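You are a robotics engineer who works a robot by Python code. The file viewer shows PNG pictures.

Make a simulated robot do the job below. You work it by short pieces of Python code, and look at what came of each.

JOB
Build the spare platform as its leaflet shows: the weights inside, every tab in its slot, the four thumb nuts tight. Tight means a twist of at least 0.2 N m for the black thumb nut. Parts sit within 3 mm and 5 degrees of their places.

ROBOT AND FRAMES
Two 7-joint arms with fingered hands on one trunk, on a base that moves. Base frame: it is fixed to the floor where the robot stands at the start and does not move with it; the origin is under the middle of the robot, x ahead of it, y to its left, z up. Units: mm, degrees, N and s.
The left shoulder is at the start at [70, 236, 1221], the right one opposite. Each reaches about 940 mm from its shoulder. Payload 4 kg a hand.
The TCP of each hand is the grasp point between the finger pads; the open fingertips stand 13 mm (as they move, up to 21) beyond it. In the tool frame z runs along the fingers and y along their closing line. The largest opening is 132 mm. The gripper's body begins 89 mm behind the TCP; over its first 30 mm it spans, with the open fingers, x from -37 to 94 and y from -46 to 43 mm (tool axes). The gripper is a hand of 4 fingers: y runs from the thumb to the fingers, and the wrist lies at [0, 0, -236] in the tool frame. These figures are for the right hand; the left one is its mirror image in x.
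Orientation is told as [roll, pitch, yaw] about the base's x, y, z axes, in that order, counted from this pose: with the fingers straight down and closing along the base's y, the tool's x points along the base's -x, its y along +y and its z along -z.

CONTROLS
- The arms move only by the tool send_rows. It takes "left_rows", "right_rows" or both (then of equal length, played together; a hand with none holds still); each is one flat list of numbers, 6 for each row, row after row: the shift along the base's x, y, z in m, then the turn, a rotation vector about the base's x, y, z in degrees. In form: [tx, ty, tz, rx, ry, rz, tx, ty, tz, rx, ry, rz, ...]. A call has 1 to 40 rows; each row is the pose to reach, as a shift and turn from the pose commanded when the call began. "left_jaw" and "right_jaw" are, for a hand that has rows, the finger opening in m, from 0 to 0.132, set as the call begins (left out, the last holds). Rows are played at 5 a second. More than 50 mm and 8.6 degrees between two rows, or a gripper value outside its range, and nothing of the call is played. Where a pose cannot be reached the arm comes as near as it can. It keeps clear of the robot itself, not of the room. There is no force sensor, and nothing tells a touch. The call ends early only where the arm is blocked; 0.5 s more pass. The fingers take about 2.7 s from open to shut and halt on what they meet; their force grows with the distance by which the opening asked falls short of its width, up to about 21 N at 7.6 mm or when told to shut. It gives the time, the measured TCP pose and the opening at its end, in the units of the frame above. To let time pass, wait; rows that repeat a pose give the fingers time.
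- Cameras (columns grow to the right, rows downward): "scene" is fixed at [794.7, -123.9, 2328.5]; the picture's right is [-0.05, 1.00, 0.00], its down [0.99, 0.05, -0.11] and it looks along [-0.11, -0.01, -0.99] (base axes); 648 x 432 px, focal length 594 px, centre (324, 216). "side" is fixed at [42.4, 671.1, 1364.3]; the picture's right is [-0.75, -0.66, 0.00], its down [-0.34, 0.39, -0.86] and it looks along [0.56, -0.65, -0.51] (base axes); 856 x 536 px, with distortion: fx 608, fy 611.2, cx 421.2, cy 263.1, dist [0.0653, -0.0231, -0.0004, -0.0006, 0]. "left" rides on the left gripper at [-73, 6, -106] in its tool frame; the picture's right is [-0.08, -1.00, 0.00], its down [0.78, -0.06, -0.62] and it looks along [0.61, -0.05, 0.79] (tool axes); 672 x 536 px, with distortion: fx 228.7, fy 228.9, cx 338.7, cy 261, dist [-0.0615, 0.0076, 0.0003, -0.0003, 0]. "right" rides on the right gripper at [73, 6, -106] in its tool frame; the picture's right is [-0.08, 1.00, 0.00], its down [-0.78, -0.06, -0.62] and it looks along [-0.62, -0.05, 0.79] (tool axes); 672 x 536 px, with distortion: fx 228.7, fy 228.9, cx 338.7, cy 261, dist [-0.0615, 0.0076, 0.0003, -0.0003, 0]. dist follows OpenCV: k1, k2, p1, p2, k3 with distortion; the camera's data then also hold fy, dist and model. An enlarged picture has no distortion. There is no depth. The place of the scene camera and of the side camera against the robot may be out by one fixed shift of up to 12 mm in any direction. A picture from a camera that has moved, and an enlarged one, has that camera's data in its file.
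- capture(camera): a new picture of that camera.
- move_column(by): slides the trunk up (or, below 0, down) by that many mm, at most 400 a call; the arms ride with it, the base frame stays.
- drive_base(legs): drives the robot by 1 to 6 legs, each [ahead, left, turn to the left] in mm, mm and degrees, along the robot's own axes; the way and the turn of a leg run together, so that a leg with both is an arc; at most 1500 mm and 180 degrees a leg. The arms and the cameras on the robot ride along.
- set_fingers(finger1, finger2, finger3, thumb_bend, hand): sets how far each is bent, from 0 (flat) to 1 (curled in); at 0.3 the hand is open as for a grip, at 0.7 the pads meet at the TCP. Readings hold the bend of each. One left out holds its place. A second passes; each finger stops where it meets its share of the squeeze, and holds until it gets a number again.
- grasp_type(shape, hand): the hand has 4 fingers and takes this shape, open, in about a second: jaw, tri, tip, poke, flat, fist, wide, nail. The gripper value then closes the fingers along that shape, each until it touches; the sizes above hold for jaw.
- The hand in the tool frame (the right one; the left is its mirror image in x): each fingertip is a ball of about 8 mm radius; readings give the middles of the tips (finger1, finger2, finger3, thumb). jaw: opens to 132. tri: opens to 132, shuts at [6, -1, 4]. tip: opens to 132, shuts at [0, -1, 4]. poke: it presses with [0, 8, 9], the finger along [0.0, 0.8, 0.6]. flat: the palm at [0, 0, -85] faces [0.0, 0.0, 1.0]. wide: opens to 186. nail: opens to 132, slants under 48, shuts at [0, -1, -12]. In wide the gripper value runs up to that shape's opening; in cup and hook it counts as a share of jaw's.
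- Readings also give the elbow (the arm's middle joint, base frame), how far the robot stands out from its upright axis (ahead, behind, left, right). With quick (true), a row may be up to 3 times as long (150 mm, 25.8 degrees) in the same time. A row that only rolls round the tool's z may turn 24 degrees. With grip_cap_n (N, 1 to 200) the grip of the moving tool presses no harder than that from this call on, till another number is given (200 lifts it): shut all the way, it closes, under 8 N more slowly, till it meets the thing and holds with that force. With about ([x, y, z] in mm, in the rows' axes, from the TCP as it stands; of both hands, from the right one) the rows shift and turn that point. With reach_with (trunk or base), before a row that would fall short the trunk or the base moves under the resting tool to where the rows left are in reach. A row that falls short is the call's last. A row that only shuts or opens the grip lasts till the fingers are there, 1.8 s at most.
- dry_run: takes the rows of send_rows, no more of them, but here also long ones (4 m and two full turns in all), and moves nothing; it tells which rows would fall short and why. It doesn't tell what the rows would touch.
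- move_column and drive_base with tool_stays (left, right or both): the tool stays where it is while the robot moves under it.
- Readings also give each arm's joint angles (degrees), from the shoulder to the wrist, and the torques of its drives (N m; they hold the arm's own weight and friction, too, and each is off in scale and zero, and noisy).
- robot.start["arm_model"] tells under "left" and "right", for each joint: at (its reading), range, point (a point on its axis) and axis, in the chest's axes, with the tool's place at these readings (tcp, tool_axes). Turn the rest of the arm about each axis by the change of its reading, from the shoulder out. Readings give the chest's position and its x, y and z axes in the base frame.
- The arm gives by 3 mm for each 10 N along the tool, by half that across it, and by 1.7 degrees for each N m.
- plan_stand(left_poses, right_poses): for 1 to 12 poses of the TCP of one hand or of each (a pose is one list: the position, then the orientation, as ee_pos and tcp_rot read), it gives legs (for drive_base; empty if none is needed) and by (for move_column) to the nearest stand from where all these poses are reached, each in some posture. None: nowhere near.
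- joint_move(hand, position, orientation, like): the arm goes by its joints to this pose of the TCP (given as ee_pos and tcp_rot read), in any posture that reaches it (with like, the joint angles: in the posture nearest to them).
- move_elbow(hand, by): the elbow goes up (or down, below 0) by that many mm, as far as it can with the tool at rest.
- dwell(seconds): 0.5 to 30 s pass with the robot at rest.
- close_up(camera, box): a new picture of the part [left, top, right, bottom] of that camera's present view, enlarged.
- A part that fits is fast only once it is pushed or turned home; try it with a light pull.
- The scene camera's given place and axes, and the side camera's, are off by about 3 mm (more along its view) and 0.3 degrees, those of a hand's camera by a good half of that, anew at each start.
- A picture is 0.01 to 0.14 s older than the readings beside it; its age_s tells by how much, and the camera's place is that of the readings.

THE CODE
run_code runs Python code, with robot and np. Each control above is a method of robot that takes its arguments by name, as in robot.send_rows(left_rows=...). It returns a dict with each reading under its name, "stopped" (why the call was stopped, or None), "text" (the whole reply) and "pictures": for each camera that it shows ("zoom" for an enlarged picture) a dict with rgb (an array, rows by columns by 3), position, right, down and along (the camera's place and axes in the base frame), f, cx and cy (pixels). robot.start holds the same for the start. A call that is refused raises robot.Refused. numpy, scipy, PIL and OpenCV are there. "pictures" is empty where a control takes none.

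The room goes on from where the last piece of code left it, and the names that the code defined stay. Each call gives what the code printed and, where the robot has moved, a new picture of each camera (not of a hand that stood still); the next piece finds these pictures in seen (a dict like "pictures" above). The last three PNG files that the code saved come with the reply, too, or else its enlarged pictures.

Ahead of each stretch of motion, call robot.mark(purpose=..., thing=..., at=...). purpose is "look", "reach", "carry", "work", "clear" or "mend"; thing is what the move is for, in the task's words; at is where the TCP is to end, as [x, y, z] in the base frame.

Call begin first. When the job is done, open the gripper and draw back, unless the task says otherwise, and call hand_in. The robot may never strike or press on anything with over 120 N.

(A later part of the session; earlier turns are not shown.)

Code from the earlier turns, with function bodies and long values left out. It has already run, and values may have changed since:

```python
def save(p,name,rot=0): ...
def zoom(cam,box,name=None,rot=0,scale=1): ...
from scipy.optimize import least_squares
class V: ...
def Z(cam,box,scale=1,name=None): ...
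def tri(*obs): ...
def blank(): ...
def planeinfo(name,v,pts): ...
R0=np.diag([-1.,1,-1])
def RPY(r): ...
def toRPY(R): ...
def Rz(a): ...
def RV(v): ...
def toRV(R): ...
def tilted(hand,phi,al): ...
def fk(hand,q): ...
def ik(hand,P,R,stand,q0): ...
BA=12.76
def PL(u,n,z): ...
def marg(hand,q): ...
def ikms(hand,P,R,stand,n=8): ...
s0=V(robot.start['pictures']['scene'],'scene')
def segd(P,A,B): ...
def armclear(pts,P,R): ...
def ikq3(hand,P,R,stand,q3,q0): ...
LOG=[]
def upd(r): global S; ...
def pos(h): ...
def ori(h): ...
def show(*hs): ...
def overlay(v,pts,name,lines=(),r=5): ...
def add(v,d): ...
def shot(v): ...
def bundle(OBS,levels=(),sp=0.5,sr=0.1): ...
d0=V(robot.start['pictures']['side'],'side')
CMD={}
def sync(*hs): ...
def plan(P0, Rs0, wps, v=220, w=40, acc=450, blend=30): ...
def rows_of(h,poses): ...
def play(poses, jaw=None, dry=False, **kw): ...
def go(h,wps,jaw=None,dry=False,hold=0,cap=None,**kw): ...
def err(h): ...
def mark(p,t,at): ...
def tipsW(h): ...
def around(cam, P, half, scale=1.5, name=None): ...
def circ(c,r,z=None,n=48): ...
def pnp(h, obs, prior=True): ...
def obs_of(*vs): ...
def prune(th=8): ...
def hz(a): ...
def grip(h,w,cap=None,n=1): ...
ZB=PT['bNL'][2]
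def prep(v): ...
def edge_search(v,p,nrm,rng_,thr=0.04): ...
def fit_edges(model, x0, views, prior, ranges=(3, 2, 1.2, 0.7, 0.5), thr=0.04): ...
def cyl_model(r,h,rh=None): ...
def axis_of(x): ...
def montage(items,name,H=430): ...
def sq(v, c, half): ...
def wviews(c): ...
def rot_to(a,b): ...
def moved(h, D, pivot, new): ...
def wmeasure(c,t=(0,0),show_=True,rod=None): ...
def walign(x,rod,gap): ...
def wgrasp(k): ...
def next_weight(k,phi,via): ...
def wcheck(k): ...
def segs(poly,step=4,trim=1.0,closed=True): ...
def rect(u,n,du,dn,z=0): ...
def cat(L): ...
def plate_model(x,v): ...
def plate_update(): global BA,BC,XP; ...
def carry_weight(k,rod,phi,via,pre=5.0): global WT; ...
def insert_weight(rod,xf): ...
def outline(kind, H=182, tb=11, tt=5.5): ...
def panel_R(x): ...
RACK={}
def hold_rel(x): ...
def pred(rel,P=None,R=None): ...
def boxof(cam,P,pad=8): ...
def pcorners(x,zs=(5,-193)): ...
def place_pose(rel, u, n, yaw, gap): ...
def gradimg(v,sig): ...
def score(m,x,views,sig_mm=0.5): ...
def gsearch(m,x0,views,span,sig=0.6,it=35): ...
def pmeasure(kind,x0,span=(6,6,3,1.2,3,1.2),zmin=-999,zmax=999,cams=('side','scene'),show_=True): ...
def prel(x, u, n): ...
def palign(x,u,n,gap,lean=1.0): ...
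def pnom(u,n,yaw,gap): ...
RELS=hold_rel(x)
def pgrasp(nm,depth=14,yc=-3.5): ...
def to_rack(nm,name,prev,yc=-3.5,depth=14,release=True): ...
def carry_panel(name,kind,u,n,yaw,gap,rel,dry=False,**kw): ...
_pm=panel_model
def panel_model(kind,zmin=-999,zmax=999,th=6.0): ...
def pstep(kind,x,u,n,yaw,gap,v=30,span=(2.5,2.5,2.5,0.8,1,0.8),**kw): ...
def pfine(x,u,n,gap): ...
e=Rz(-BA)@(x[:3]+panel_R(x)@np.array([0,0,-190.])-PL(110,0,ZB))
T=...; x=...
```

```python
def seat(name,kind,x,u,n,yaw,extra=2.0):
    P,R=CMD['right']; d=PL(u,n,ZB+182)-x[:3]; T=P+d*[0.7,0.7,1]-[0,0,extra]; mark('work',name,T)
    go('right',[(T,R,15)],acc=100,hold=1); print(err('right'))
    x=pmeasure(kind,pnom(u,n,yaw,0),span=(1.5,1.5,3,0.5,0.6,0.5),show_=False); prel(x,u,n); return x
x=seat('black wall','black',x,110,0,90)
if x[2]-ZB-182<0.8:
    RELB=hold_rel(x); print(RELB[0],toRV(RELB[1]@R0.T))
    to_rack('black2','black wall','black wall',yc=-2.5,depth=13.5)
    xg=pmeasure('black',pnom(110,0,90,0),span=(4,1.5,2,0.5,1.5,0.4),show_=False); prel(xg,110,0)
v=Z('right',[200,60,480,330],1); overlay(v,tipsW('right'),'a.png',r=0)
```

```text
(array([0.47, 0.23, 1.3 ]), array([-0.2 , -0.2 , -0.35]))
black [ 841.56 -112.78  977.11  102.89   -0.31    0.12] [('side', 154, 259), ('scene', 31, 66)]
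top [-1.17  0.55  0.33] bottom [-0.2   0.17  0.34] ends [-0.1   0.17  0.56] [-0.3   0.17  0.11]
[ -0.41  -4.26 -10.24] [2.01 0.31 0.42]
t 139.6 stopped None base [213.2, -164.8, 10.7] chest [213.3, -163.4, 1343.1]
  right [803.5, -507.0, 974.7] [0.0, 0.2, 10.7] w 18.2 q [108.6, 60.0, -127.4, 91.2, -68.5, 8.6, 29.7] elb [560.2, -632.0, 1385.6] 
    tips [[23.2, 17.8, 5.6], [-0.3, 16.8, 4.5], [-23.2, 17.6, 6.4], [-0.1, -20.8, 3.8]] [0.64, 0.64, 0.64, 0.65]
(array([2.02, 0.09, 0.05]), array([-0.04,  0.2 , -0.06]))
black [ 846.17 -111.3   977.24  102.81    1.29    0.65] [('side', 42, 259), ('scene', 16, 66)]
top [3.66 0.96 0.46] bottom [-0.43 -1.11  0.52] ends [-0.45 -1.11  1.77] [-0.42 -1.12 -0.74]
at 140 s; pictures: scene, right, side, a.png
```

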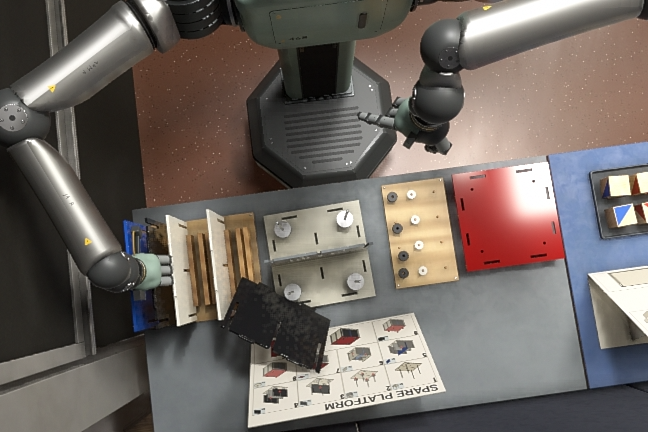

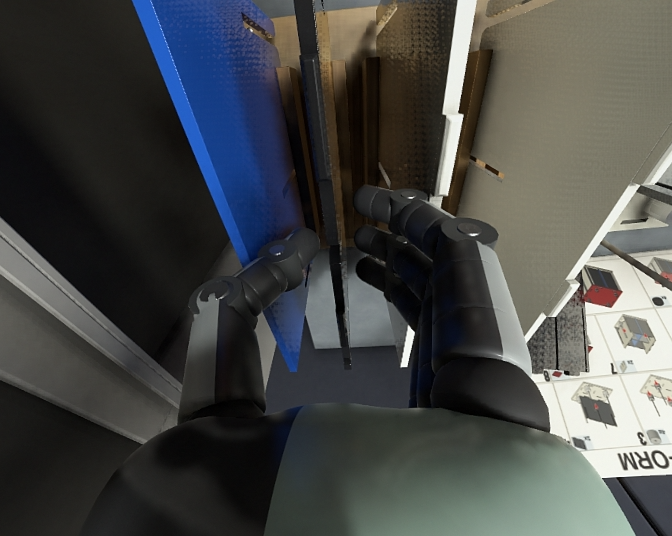

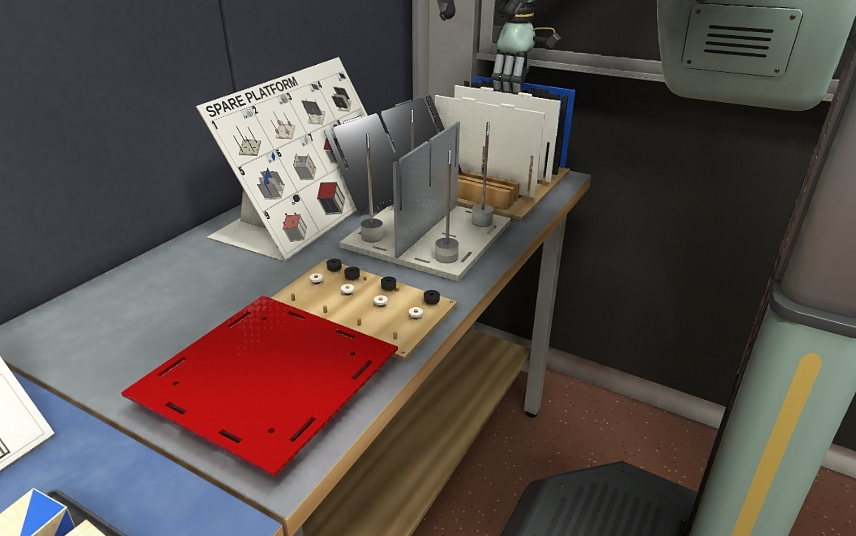

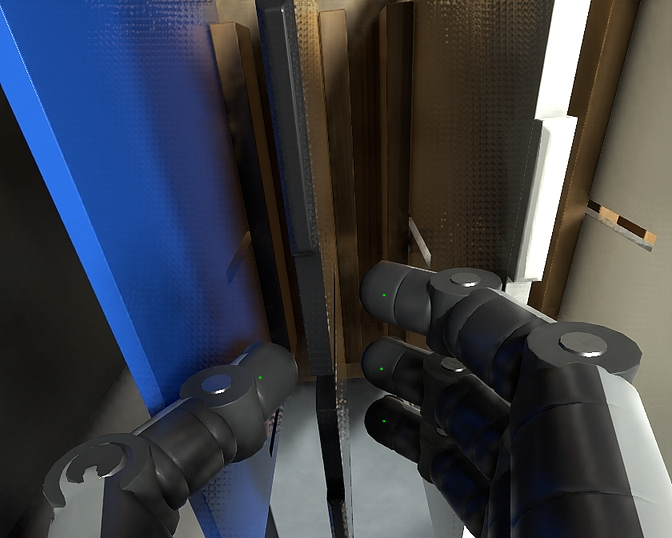

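```python
for L in LOG[-5:]: print(L['time'],L['stopped'],L['right_ee_pos'],L['right_tcp_rot'],L['right_gripper_width'],L['right_fingertips'],L['right_bend'])
print([ (L['time'],L['right_gripper_width'],L['right_fingertips']) for L in LOG if 110<L['time']<118])
mA=Z('scene',[205,255,367,390],2,'a.png'); mB=Z('side',[300,75,480,240],1.5,'b.png'); mC=Z('scene',[236,300,460,432],1.5,'c.png')
```

```text
130.8 None [837.7, -115.6, 971.5] [1.9, -0.1, 103.4] 0.0 [[22.9, 4.5, 3.9], [-0.2, 6.1, 4.2], [-22.2, 4.0, 4.1], [0.7, -7.0, 1.4]] [0.71, 0.71, 0.72, 0.71]
131.9 None [837.2, -114.2, 967.0] [1.7, -0.2, 103.3] 0.0 [[22.9, 4.5, 3.9], [-0.2, 6.1, 4.2], [-22.2, 4.0, 4.1], [0.7, -7.0, 1.4]] [0.71, 0.71, 0.72, 0.71]
133.6 None [836.8, -114.4, 967.3] [1.6, -0.1, 103.3] 23.9 [[23.2, 17.8, 5.6], [-0.3, 16.8, 4.5], [-23.2, 17.6, 6.4], [0.1, -24.1, 2.8]] [0.65, 0.64, 0.64, 0.61]
138.5 None [801.7, -505.5, 996.9] [0.4, -0.3, 10.9] 18.2 [[23.2, 17.8, 5.6], [-0.3, 16.8, 4.5], [-23.2, 17.6, 6.4], [-0.1, -20.8, 3.8]] [0.64, 0.64, 0.64, 0.65]
139.6 None [803.5, -507.0, 974.7] [0.0, 0.2, 10.7] 18.2 [[23.2, 17.8, 5.6], [-0.3, 16.8, 4.5], [-23.2, 17.6, 6.4], [-0.1, -20.8, 3.8]] [0.64, 0.64, 0.64, 0.65]
[(110.4, 0.0, [[22.9, 3.6, 4.7], [0.4, 5.8, 4.9], [-23.1, 4.1, 4.0], [-0.3, -6.7, 2.6]]), (112.1, 24.5, [[22.8, 16.9, 4.7], [0.2, 17.1, 5.5], [-23.1, 18.0, 5.8], [-0.4, -22.9, 3.2]]), (116.8, 18.4, [[22.8, 16.9, 4.7], [0.2, 17.1, 5.5], [-23.0, 18.0, 5.7], [-0.4, -19.0, 3.5]]), (117.8, 18.4, [[22.8, 16.9, 4.7], [0.2, 17.1, 5.5], [-23.0, 18.0, 5.7], [-0.4, -19.0, 3.5]])]
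at 140 s; pictures: a.png, b.png, c.png
```

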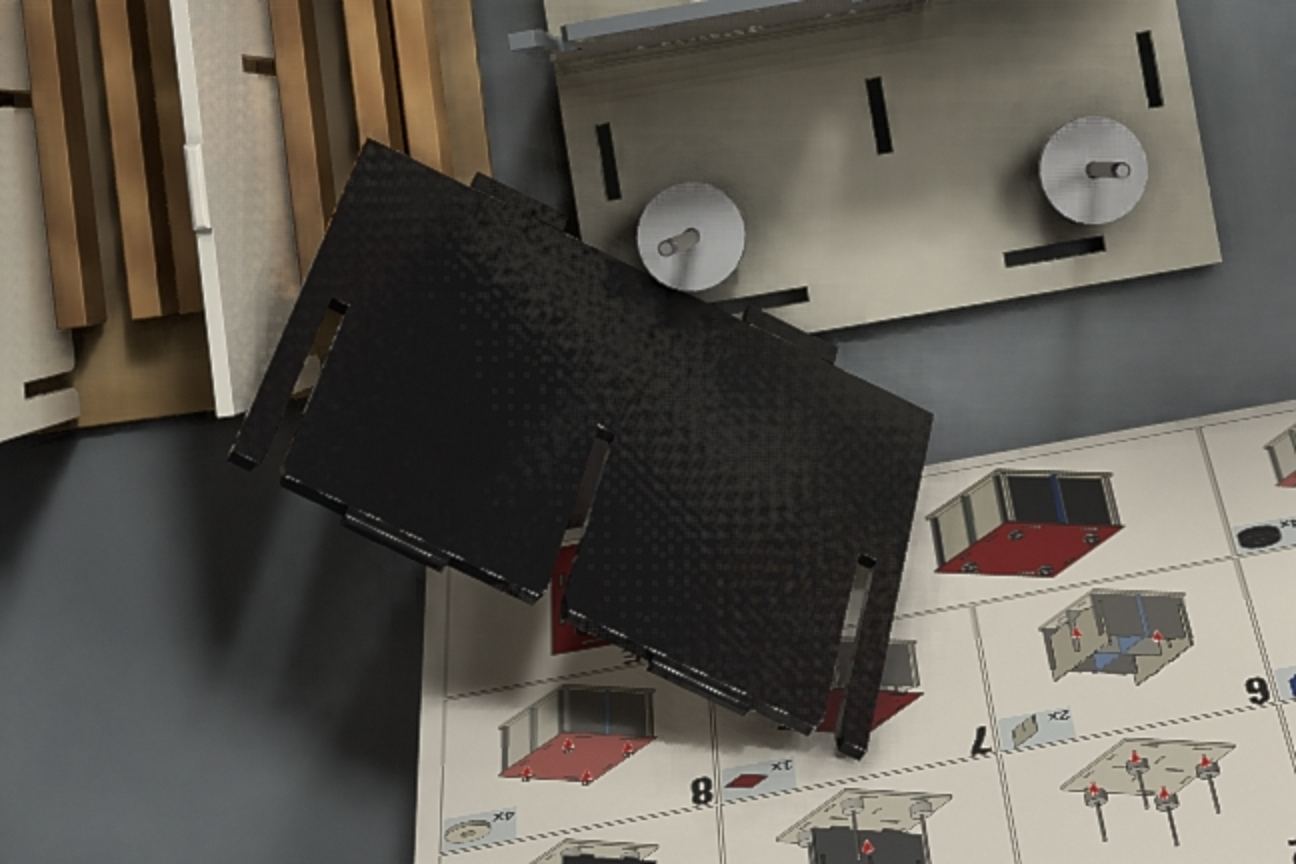

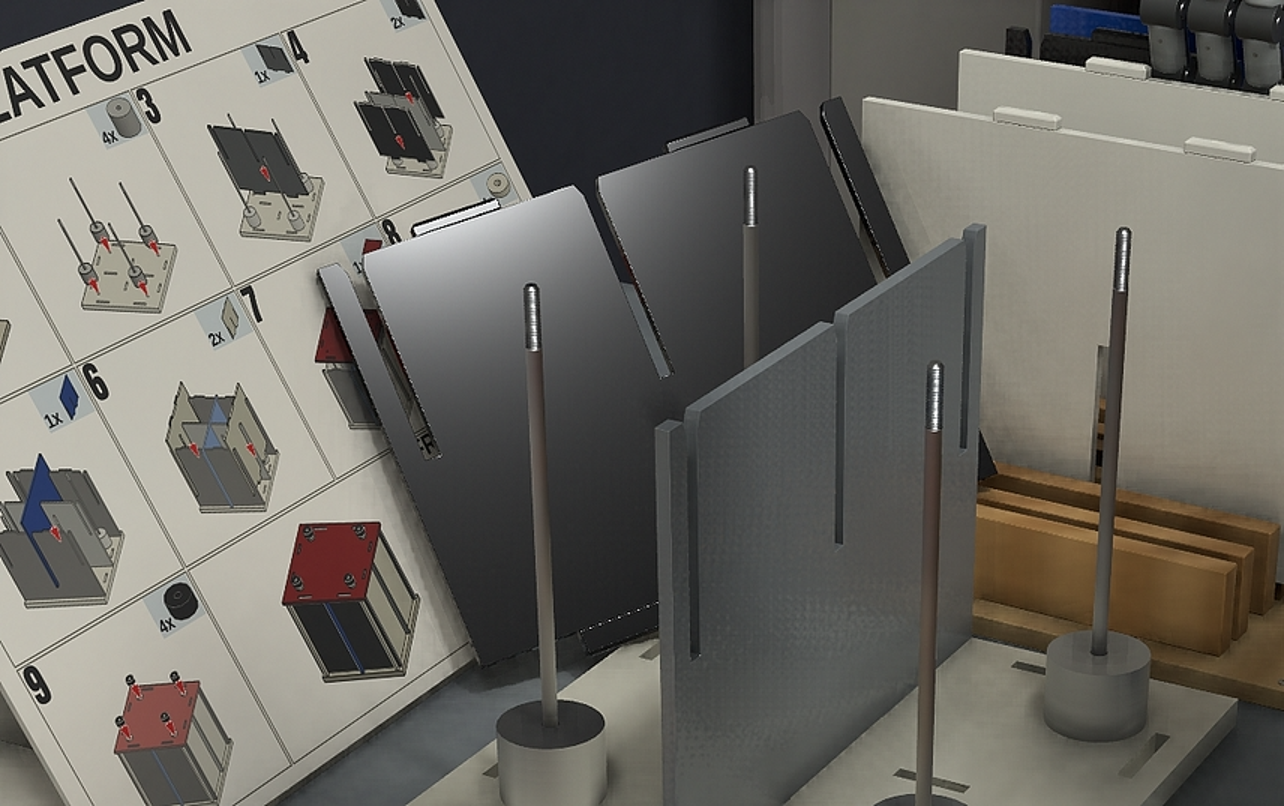

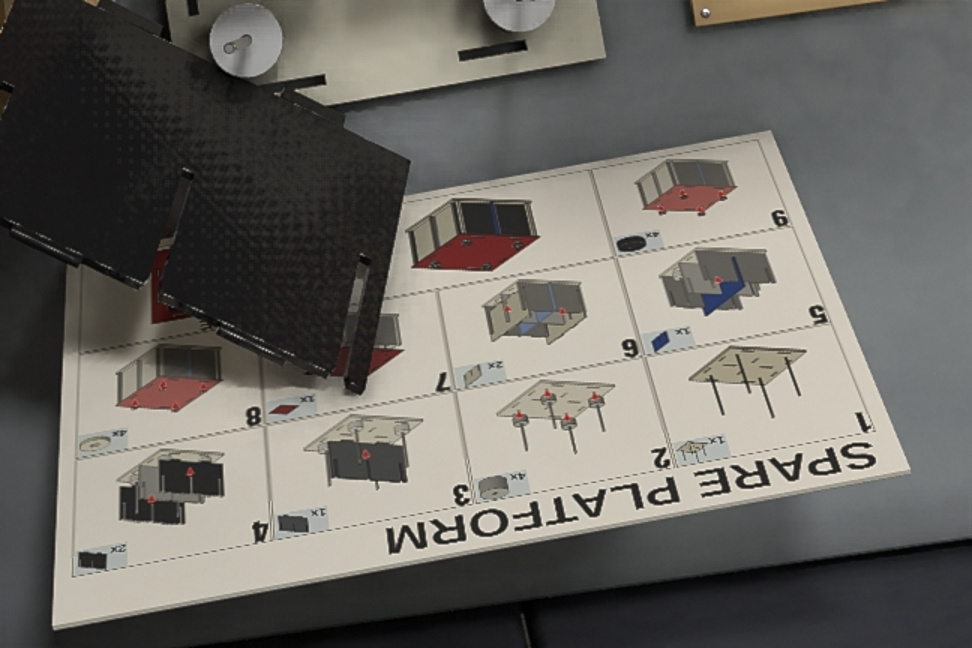

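```python
cs={'TL':((866,745),(318,272)),'TR':((229,453),(838,97)),'BL':((933,414),(483,667)),'M':((604,427),(667,377)),'SL':((867,557),(432,459))}
loc={'TL':(125,0),'TR':(-125,0),'BL':(125,-182),'M':(0,-91),'SL':(110,-91)}
Q={k:tri((mA,a),(mB,b)) for k,(a,b) in cs.items()}
for k in Q: print(k,Q[k])
def r_(x): return np.concatenate([x[:3]+panel_R(x)@np.array([loc[k][0],3,loc[k][1]])-Q[k][0] for k in Q])
s=least_squares(r_,[950,-250,950,65,35,0]); print(s.x,s.fun.round(1))
m=panel_model('black'); XF,info=fit_edges(m,s.x,[mA,mB],np.array([2,2,2,1,1,1.]),ranges=(2,1.2,0.8)); print(XF,info)
RF=panel_R(XF); print(RF)
for s_,z_ in [(-125,0),(0,0),(125,0),(-125,-182),(125,-182),(-80,-193),(-40,-193),(40,-193),(80,-193),(0,-91)]: print(s_,z_,XF[:3]+RF@np.array([s_,0,z_]))
# leaflet, before and now
l0=[tri((s0,a),(d0,b))[0] for a,b in [((443.0,386.8),(202.5,104.7)),((245.2,413.8),(350.5,58.3)),((413.3,308.6),(287.7,263))]]; print(l0)
s1=V(seen['scene'],'scene'); d1=V(seen['side'],'side')
lv=Z('side',[185,45,425,275],1.5,'b.png')
montage([(v_,[(m(XF,v_)[0],(0,255,0))]) for v_ in (mA,mB)],'a.png',H=500)
```

```text
TL (array([1005.03, -118.29,  937.92]), [0.7, 0.7])
TR (array([ 911.47, -345.72,  982.01]), [0.53, 0.53])
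BL (array([896.05, -99.38, 795.26]), [0.01, 0.01])
M (array([ 902.19, -222.48,  887.76]), [0.66, 0.66])
SL (array([ 945.82, -122.25,  868.52]), [0.05, 0.05])
[ 960.48 -233.01  958.11   59.96   36.12   12.39] [ 0.8  0.1  0.3 -0.5  0.3 -0.5 -0.5 -0.2 -0.6  1.1  0.   0.3 -0.8 -0.3  0.5]
[ 959.87 -232.52  959.04   59.2    36.     12.72] [('scene', 153, 277), ('side', 115, 259)]
[[ 0.39 -0.69  0.61]
 [ 0.9   0.41 -0.1 ]
 [-0.18  0.59  0.79]]
-125 0 [ 911.34 -345.54  981.31]
0 0 [ 959.87 -232.52  959.04]
125 0 [1008.41 -119.5   936.76]
-125 -182 [ 801.17 -326.54  837.69]
125 -182 [ 898.25 -100.5   793.14]
-80 -193 [ 811.99 -284.7   820.99]
-40 -193 [ 827.52 -248.54  813.86]
40 -193 [ 858.58 -176.2   799.6 ]
80 -193 [ 874.11 -140.04  792.48]
0 -91 [ 904.79 -223.02  887.22]
[array([1005.75,  141.39, 1052.3 ]), array([1081.82, -270.2 , 1051.64]), array([858.  , 112.92, 782.34])]
at 140 s; pictures: b.png, a.png
```

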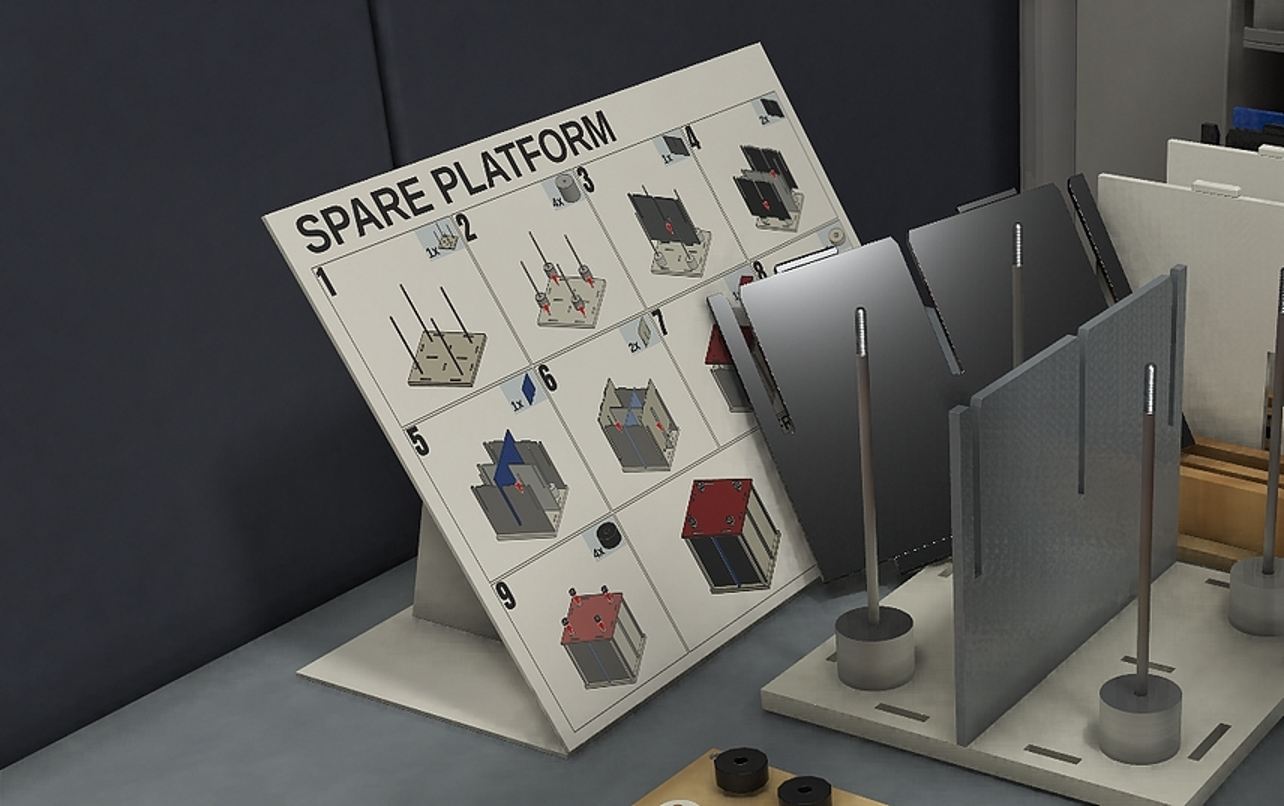

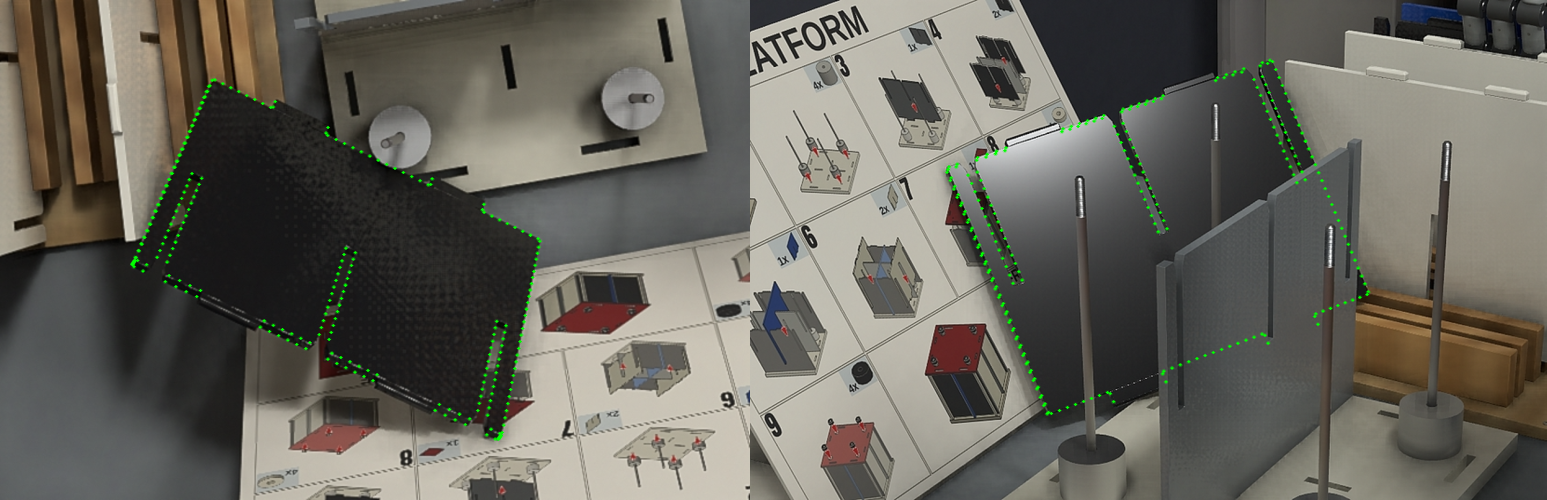

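```python
LF=[tri((mC,a),(lv,b))[0] for a,b in [((910,470),(261,217)),((53,625),(759,42)),((772,131),(568,751))]]; print(LF,[a-b for a,b in zip(LF,l0)])
LN=np.cross(LF[1]-LF[0],LF[2]-LF[0]); LN/=np.linalg.norm(LN); LN*=np.sign(LN[2]); print(LN,(XF[:3]-LF[0])@LN)
def pgrasp(nm,depth=14,yc=-1.2,ds=0):
    x=RACK[nm]; R=RPY([0,0,x[3]]); return x[:3]+ds*hz(x[3])-[0,0,depth]-R@np.array([0,yc,4.5]),R
sync('right'); G,RG=pgrasp('black2',14.5,-1.2,12); mark('reach','black wall',G)
go('right',[(G,RG,30)]); print(err('right'))
xr=RACK['black2'].copy(); xr[4:]=0; REL=hold_rel(xr); REL=(np.array([REL[0][0],-1,REL[0][2]]),REL[1]); print(REL[0])
grip('right',0,cap=200,n=2); show('right')
v=Z('right',[200,60,480,330],1.3); overlay(v,tipsW('right'),'a.png',r=0)
```

```text
[array([1014.23,  147.31, 1044.54]), array([1109.53, -262.22, 1045.59]), array([867.43, 112.94, 785.58])] [array([ 8.48,  5.93, -7.76]), array([27.71,  7.98, -6.05]), array([9.44, 0.02, 3.24])]
[-0.84 -0.19  0.5 ] 76.68142454889976
(array([-1.81,  0.23, -0.05]), array([ 0.06,  0.22, -0.06]))
[ 10.3   -1.   -10.01]
t 142.2 stopped None base [213.2, -164.8, 10.7] chest [213.3, -163.8, 1343.2]
  right [811.7, -507.5, 973.5] [0.1, 0.2, 10.7] w 0.0 q [107.6, 58.5, -127.2, 88.7, -68.1, 9.6, 28.8] elb [570.2, -623.7, 1386.8] 
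    tips [[23.1, 8.3, 5.7], [-1.2, 7.9, 5.0], [-23.3, 7.5, 6.4], [0.5, -9.6, 3.8]] [0.7, 0.7, 0.7, 0.7]
at 142 s; pictures: scene, right, side, a.png
```

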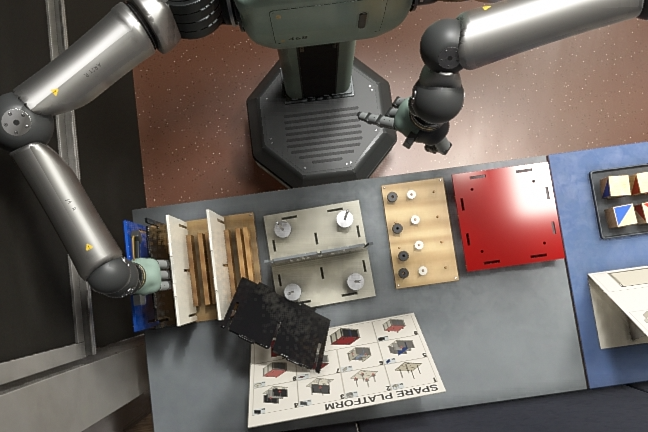

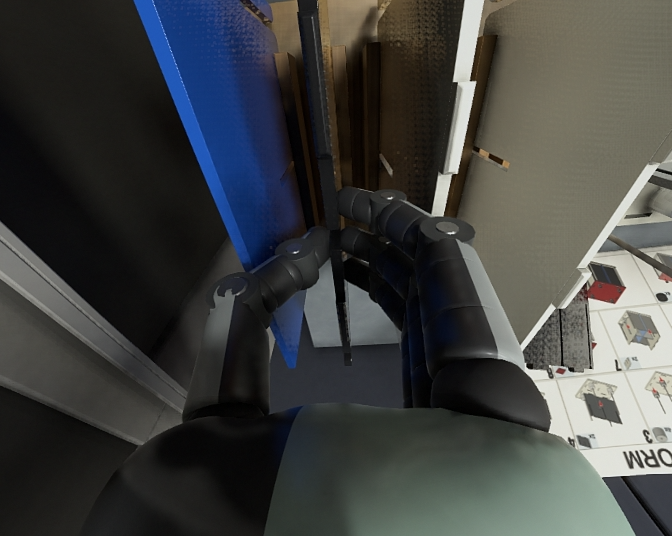

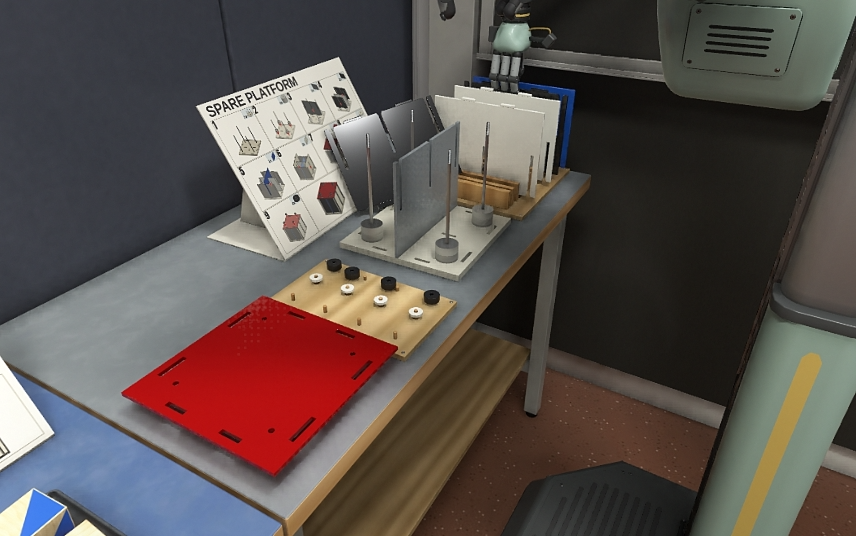

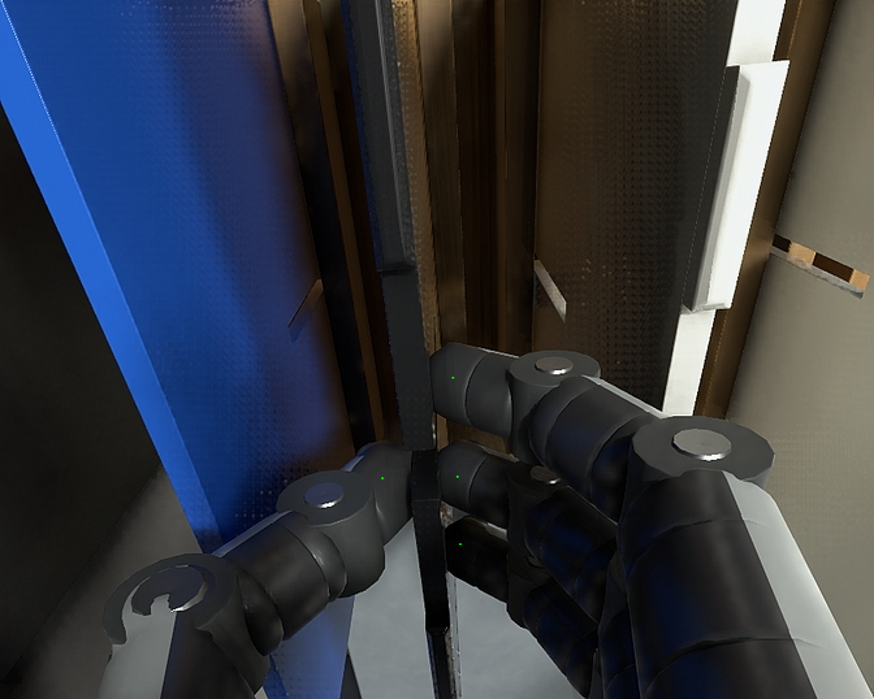

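```python
def carry_panel(name,kind,u,n,yaw,gap,rel,dry=False,ztop=1210,**kw):
    sync('right'); P,R=CMD['right']; T,RT=place_pose(rel,u,n,BA+yaw,gap)
    wps=[(P+[0,0,22],R,50),(np.r_[P[:2],ztop],R),(np.r_[T[:2],max(ztop,T[2]+26)],RT),(T+[0,0,25],RT,150),(T,RT,60)]
    pl=plan(P,R,wps,blend=[1,12,12,1],v=180,w=36,acc=350); txt=robot.dry_run(right_rows=rows_of('right',pl[:40]))['text']; print(len(pl),txt[:400])
    if dry or not txt.startswith('every row'): return
    mark('carry',name,T)
    play({'right':pl+[pl[-1]]}); show('right'); print(pred(rel))
    x=pmeasure(kind,pred(rel),**kw); prel(x,u,n); return x
x=carry_panel('black wall','black',-112,0,90,52,REL,span=(5,5,3,1.5,4,2))
```

```text
31 every row is in reach
right fingertips at the last pose, as now bent (base frame): [[621.0, -177.0, 1013.0], [615.0, -154.0, 1013.0], [610.0, -132.0, 1012.0], [633.0, -150.0, 1014.0]]
t 149.4 stopped None base [213.2, -164.8, 10.7] chest [211.7, -161.9, 1344.5]
  right [622.5, -152.0, 1017.8] [0.0, -0.1, 102.6] w 0.0 q [117.7, 15.4, -124.1, 122.2, -54.4, 9.4, 9.6] elb [640.2, -393.1, 1487.5] 
    tips [[23.1, 8.3, 5.7], [-1.2, 7.9, 5.0], [-23.3, 7.5, 6.4], [0.5, -9.6, 3.8]] [0.7, 0.7, 0.7, 0.7]
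[ 625.73 -161.85 1027.79  102.66   -0.1    -0.3 ]
black [ 625.82 -162.27 1028.28  102.5    -2.8    -0.65] [('side', 174, 259), ('scene', 161, 247)]
top [-0.51  0.23 51.5 ] bottom [ 8.4   2.25 51.73] ends [ 7.81  2.26 50.48] [ 8.99  2.24 52.98]
at 149 s; pictures: scene, right, side, a.png
```

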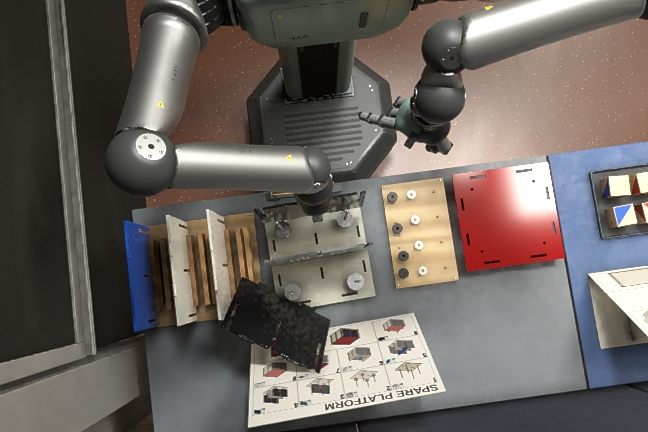

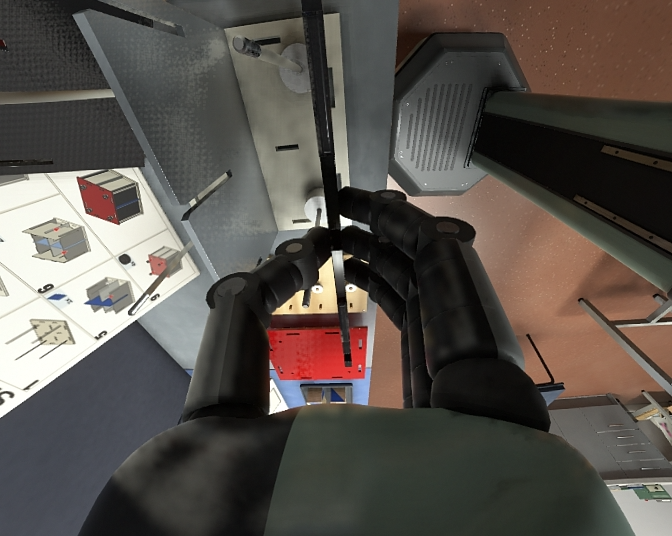

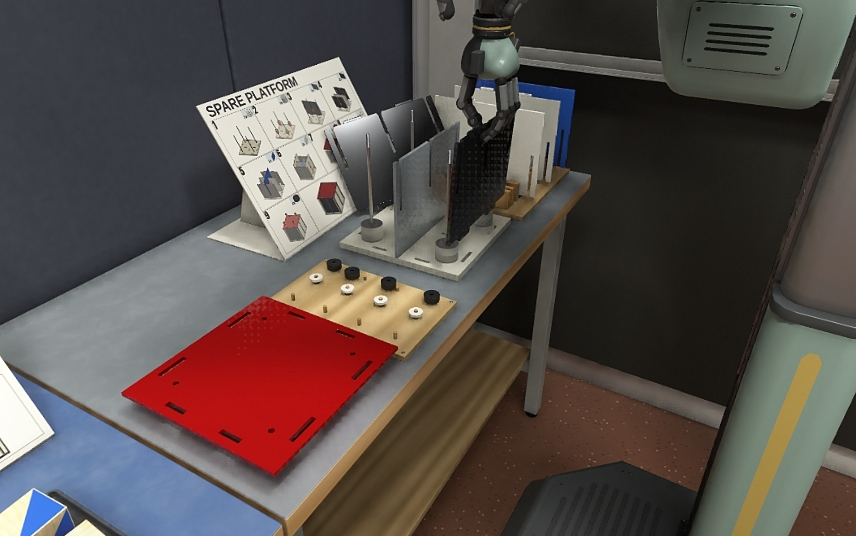

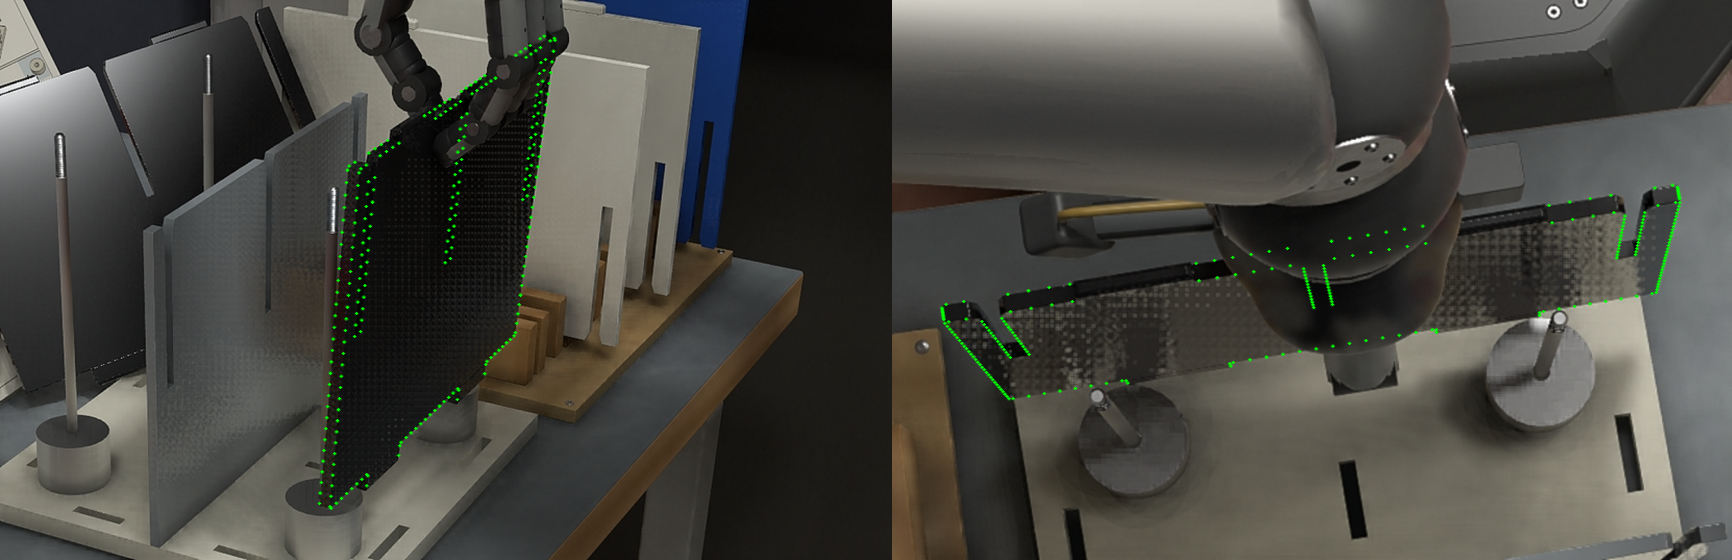

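```python
def pstep(kind,x,u,n,yaw,gap,v=30,span=(2.5,2.5,2.5,0.8,1,0.8),first=None,**kw):
    T=palign(x,u,n,gap); wps=[(*T,v)]
    if first: wps=[(T[0]+[0,0,first-gap],T[1],25)]+wps
    go('right',wps,w=6,acc=150,hold=1,blend=3)
    x=pmeasure(kind,pnom(u,n,yaw,gap),span=span,**kw); prel(x,u,n); return x
def tab_err(x,u,n): return Rz(-BA)@(x[:3]+panel_R(x)@np.array([0,0,-190.])-PL(u,n,ZB))
mark('carry','black wall',pos('right')-[0,0,51])
x=pstep('black',x,-110,0,90,14.5,v=40,first=45,span=(3,3,2.5,0.8,1.5,1)); print(tab_err(x,-110,0))
```

```text
black [ 629.11 -161.43  991.88  102.97   -0.45   -0.11] [('side', 166, 259), ('scene', 159, 247)]
top [ 0.88  0.31 15.1 ] bottom [ 2.32  0.67 15.11] ends [ 2.59  0.67 14.89] [ 2.05  0.67 15.32]
[2.38 0.68 7.11]
at 151 s; pictures: scene, right, side, a.png
```

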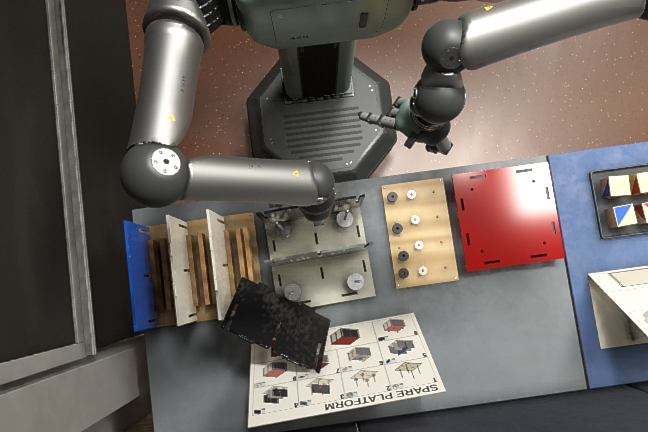

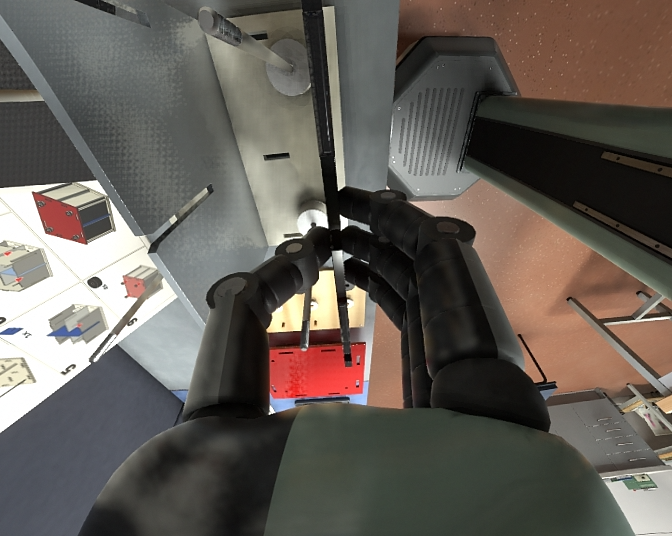

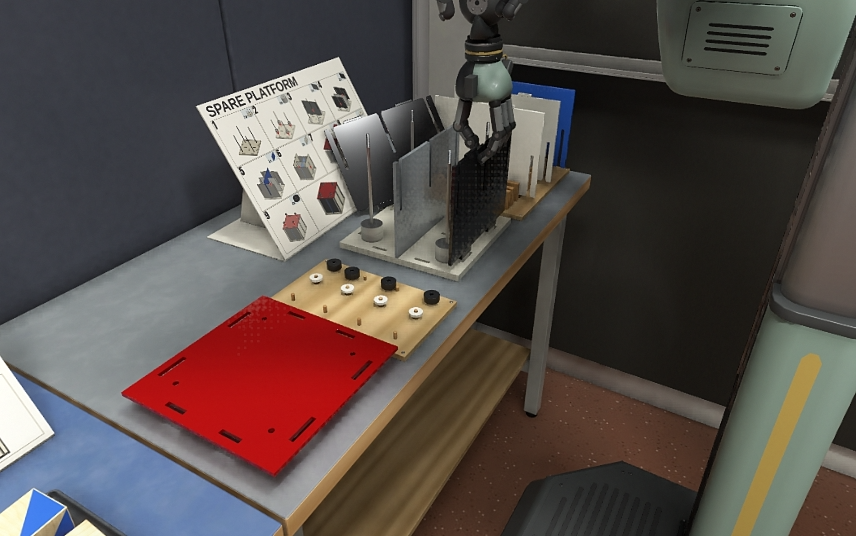

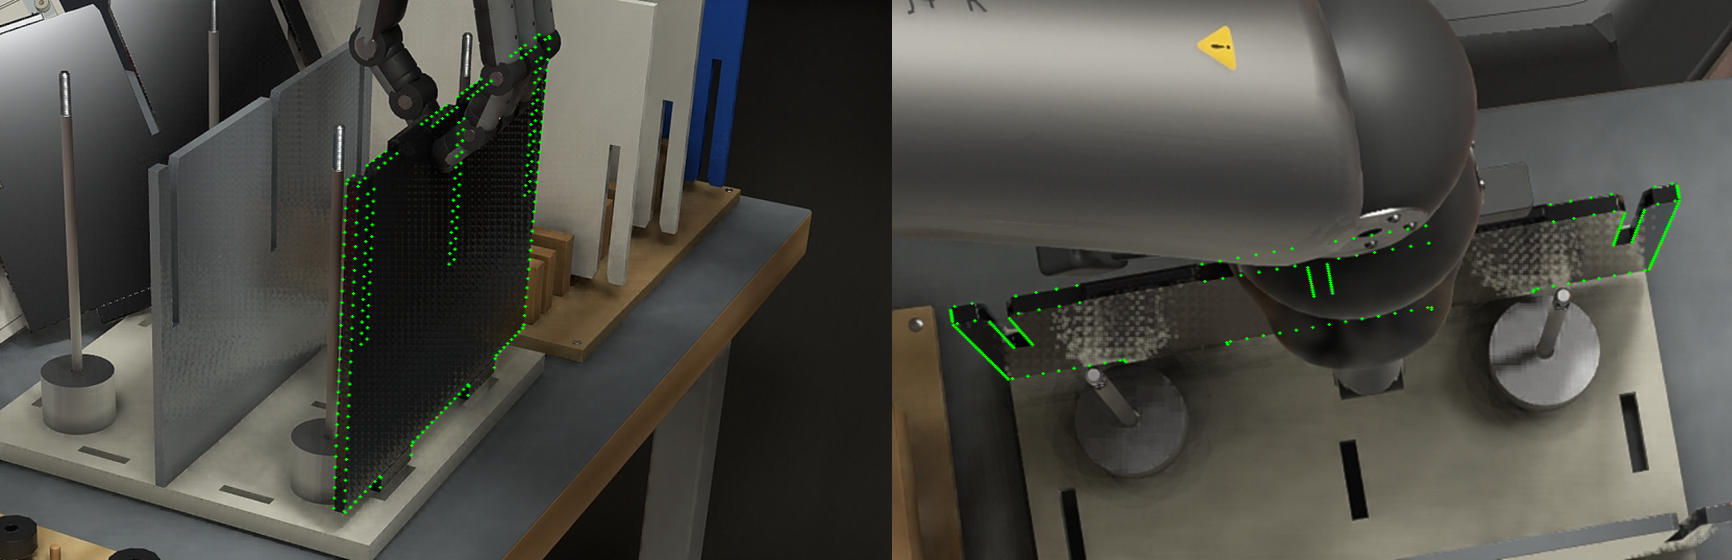

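```python
plate_update()
def pinsert(kind,x,u,n,yaw,**kw):
    T=pfine(x,u,n,13); go('right',[(*T,8)],acc=100,hold=1)
    x=pmeasure(kind,pnom(u,n,yaw,13),span=(2,2,2,0.6,0.8,0.6),show_=False,**kw); prel(x,u,n)
    e=tab_err(x,u,n); print(e)
    if np.abs(e[:2]).max()<1.5:
        T=pfine(x,u,n,12); go('right',[(*T,8),(T[0]-[0,0,6],T[1],10)],acc=100,blend=0.5); print(err('right'))
        x=pmeasure(kind,pnom(u,n,yaw,7),span=(1.5,1.5,5,0.5,0.8,1),show_=False,**kw); prel(x,u,n)
    return x
x=pinsert('black',x,-110,0,90)
v=around('side',PL(-110,20,ZB+8),50,1,'b.png')
```

```text
plate [ 735.8  -137.18   12.86] [ 0.25  0.19 -0.01] [('scene', 116, 316)]
black [ 627.16 -162.41  989.94  103.06   -0.21   -0.2 ] [('side', 163, 259), ('scene', 170, 247)]
top [-1.53 -0.41 13.16] bottom [-0.86  0.22 13.16] ends [-0.48  0.22 12.78] [-1.24  0.22 13.54]
[-0.83  0.25  5.16]
(array([ 0.39,  0.59, -0.41]), array([ 0.47, -0.1 , -0.12]))
black [ 627.94 -163.47  982.37  102.99   -0.16   -0.28] [('side', 166, 259), ('scene', 155, 247)]
top [-1.01 -1.61  5.59] bottom [-0.49 -0.71  5.59] ends [-0.25 -0.71  5.05] [-0.74 -0.72  6.13]
at 154 s; pictures: scene, right, side, b.png
```

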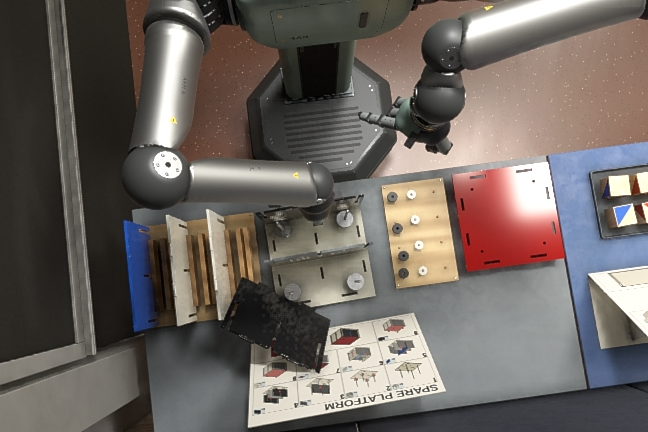

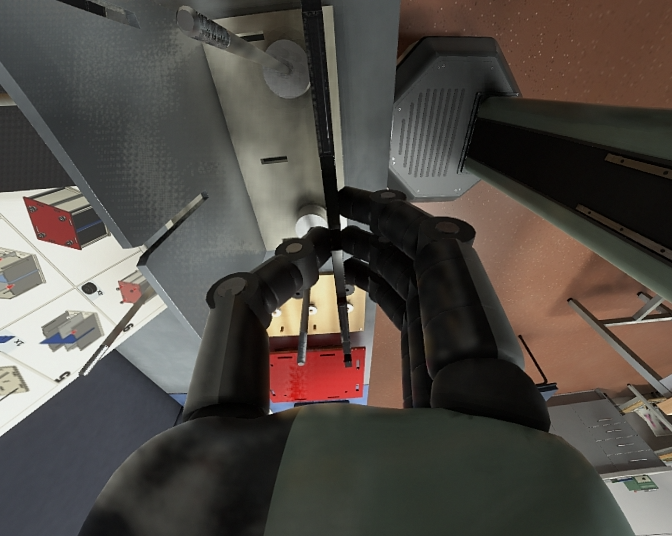

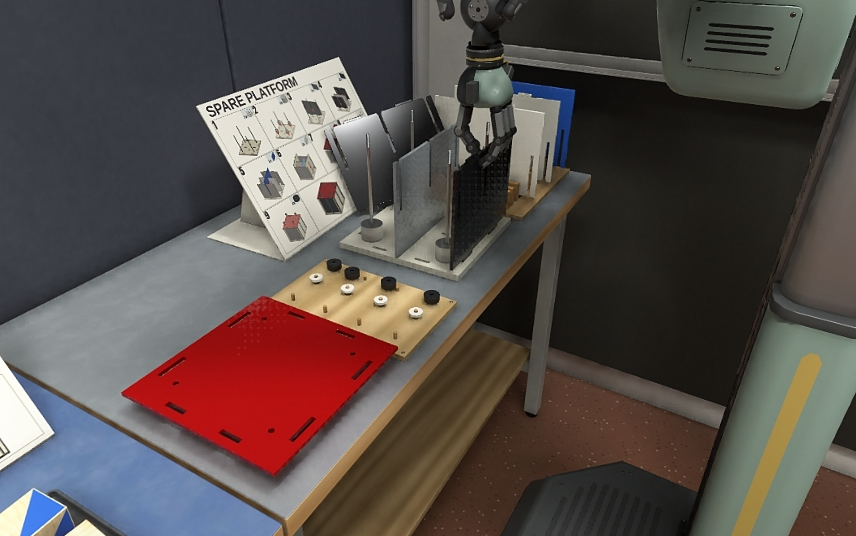

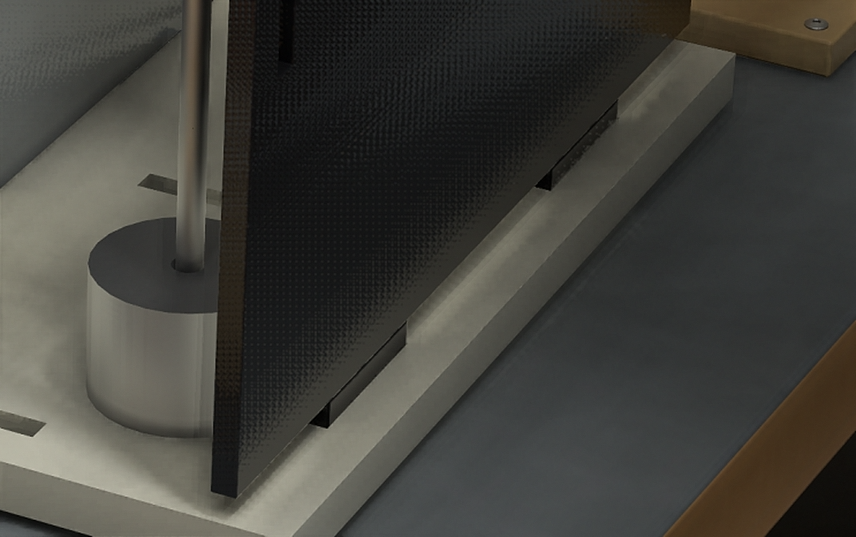

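```python
x=seat('black wall','black',x,-110,0,90)
if x[2]-ZB-182<0.8:
    RELB=hold_rel(x); print(RELB[0],toRV(RELB[1]@R0.T))
    mark('clear','black wall',pos('right')+[0,0,60]); grip('right',36); show('right')
    xg=pmeasure('black',pnom(-110,0,90,0),span=(8,2,2,0.5,3,0.4),show_=False); prel(xg,-110,0)
v=Z('right',[200,60,480,330],1); overlay(v,tipsW('right'),'a.png',r=0)
```

```text
(array([0.75, 0.14, 2.28]), array([ 0.5 , -0.2 , -0.02]))
black [ 628.07 -161.85  977.06  103.02    0.03    0.06] [('side', 162, 259), ('scene', 147, 247)]
top [-0.52 -0.06  0.28] bottom [-0.62 -0.24  0.28] ends [-0.33 -0.24  0.39] [-0.92 -0.24  0.17]
[10.21 -0.13 -9.9 ] [ 2.57 -0.34  0.08]
t 156.2 stopped None base [213.2, -164.8, 10.7] chest [211.5, -161.8, 1344.5]
  right [624.6, -151.1, 964.5] [2.6, 0.4, 103.1] w 35.1 q [110.4, 12.9, -127.3, 116.4, -52.8, 7.1, 5.7] elb [657.6, -377.5, 1446.0] 
    tips [[23.1, 25.1, 5.5], [0.4, 26.2, 5.1], [-23.5, 26.0, 4.8], [0.0, -28.3, 4.5]] [0.6, 0.59, 0.59, 0.59]
black [ 630.53 -161.31  977.05  102.91    0.84    0.06] [('side', 152, 259), ('scene', 153, 247)]
top [ 2.   -0.08  0.27] bottom [-0.67 -0.26  0.29] ends [-0.57 -0.26  0.4 ] [-0.78 -0.26  0.18]
at 156 s; pictures: scene, right, side, a.png
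```

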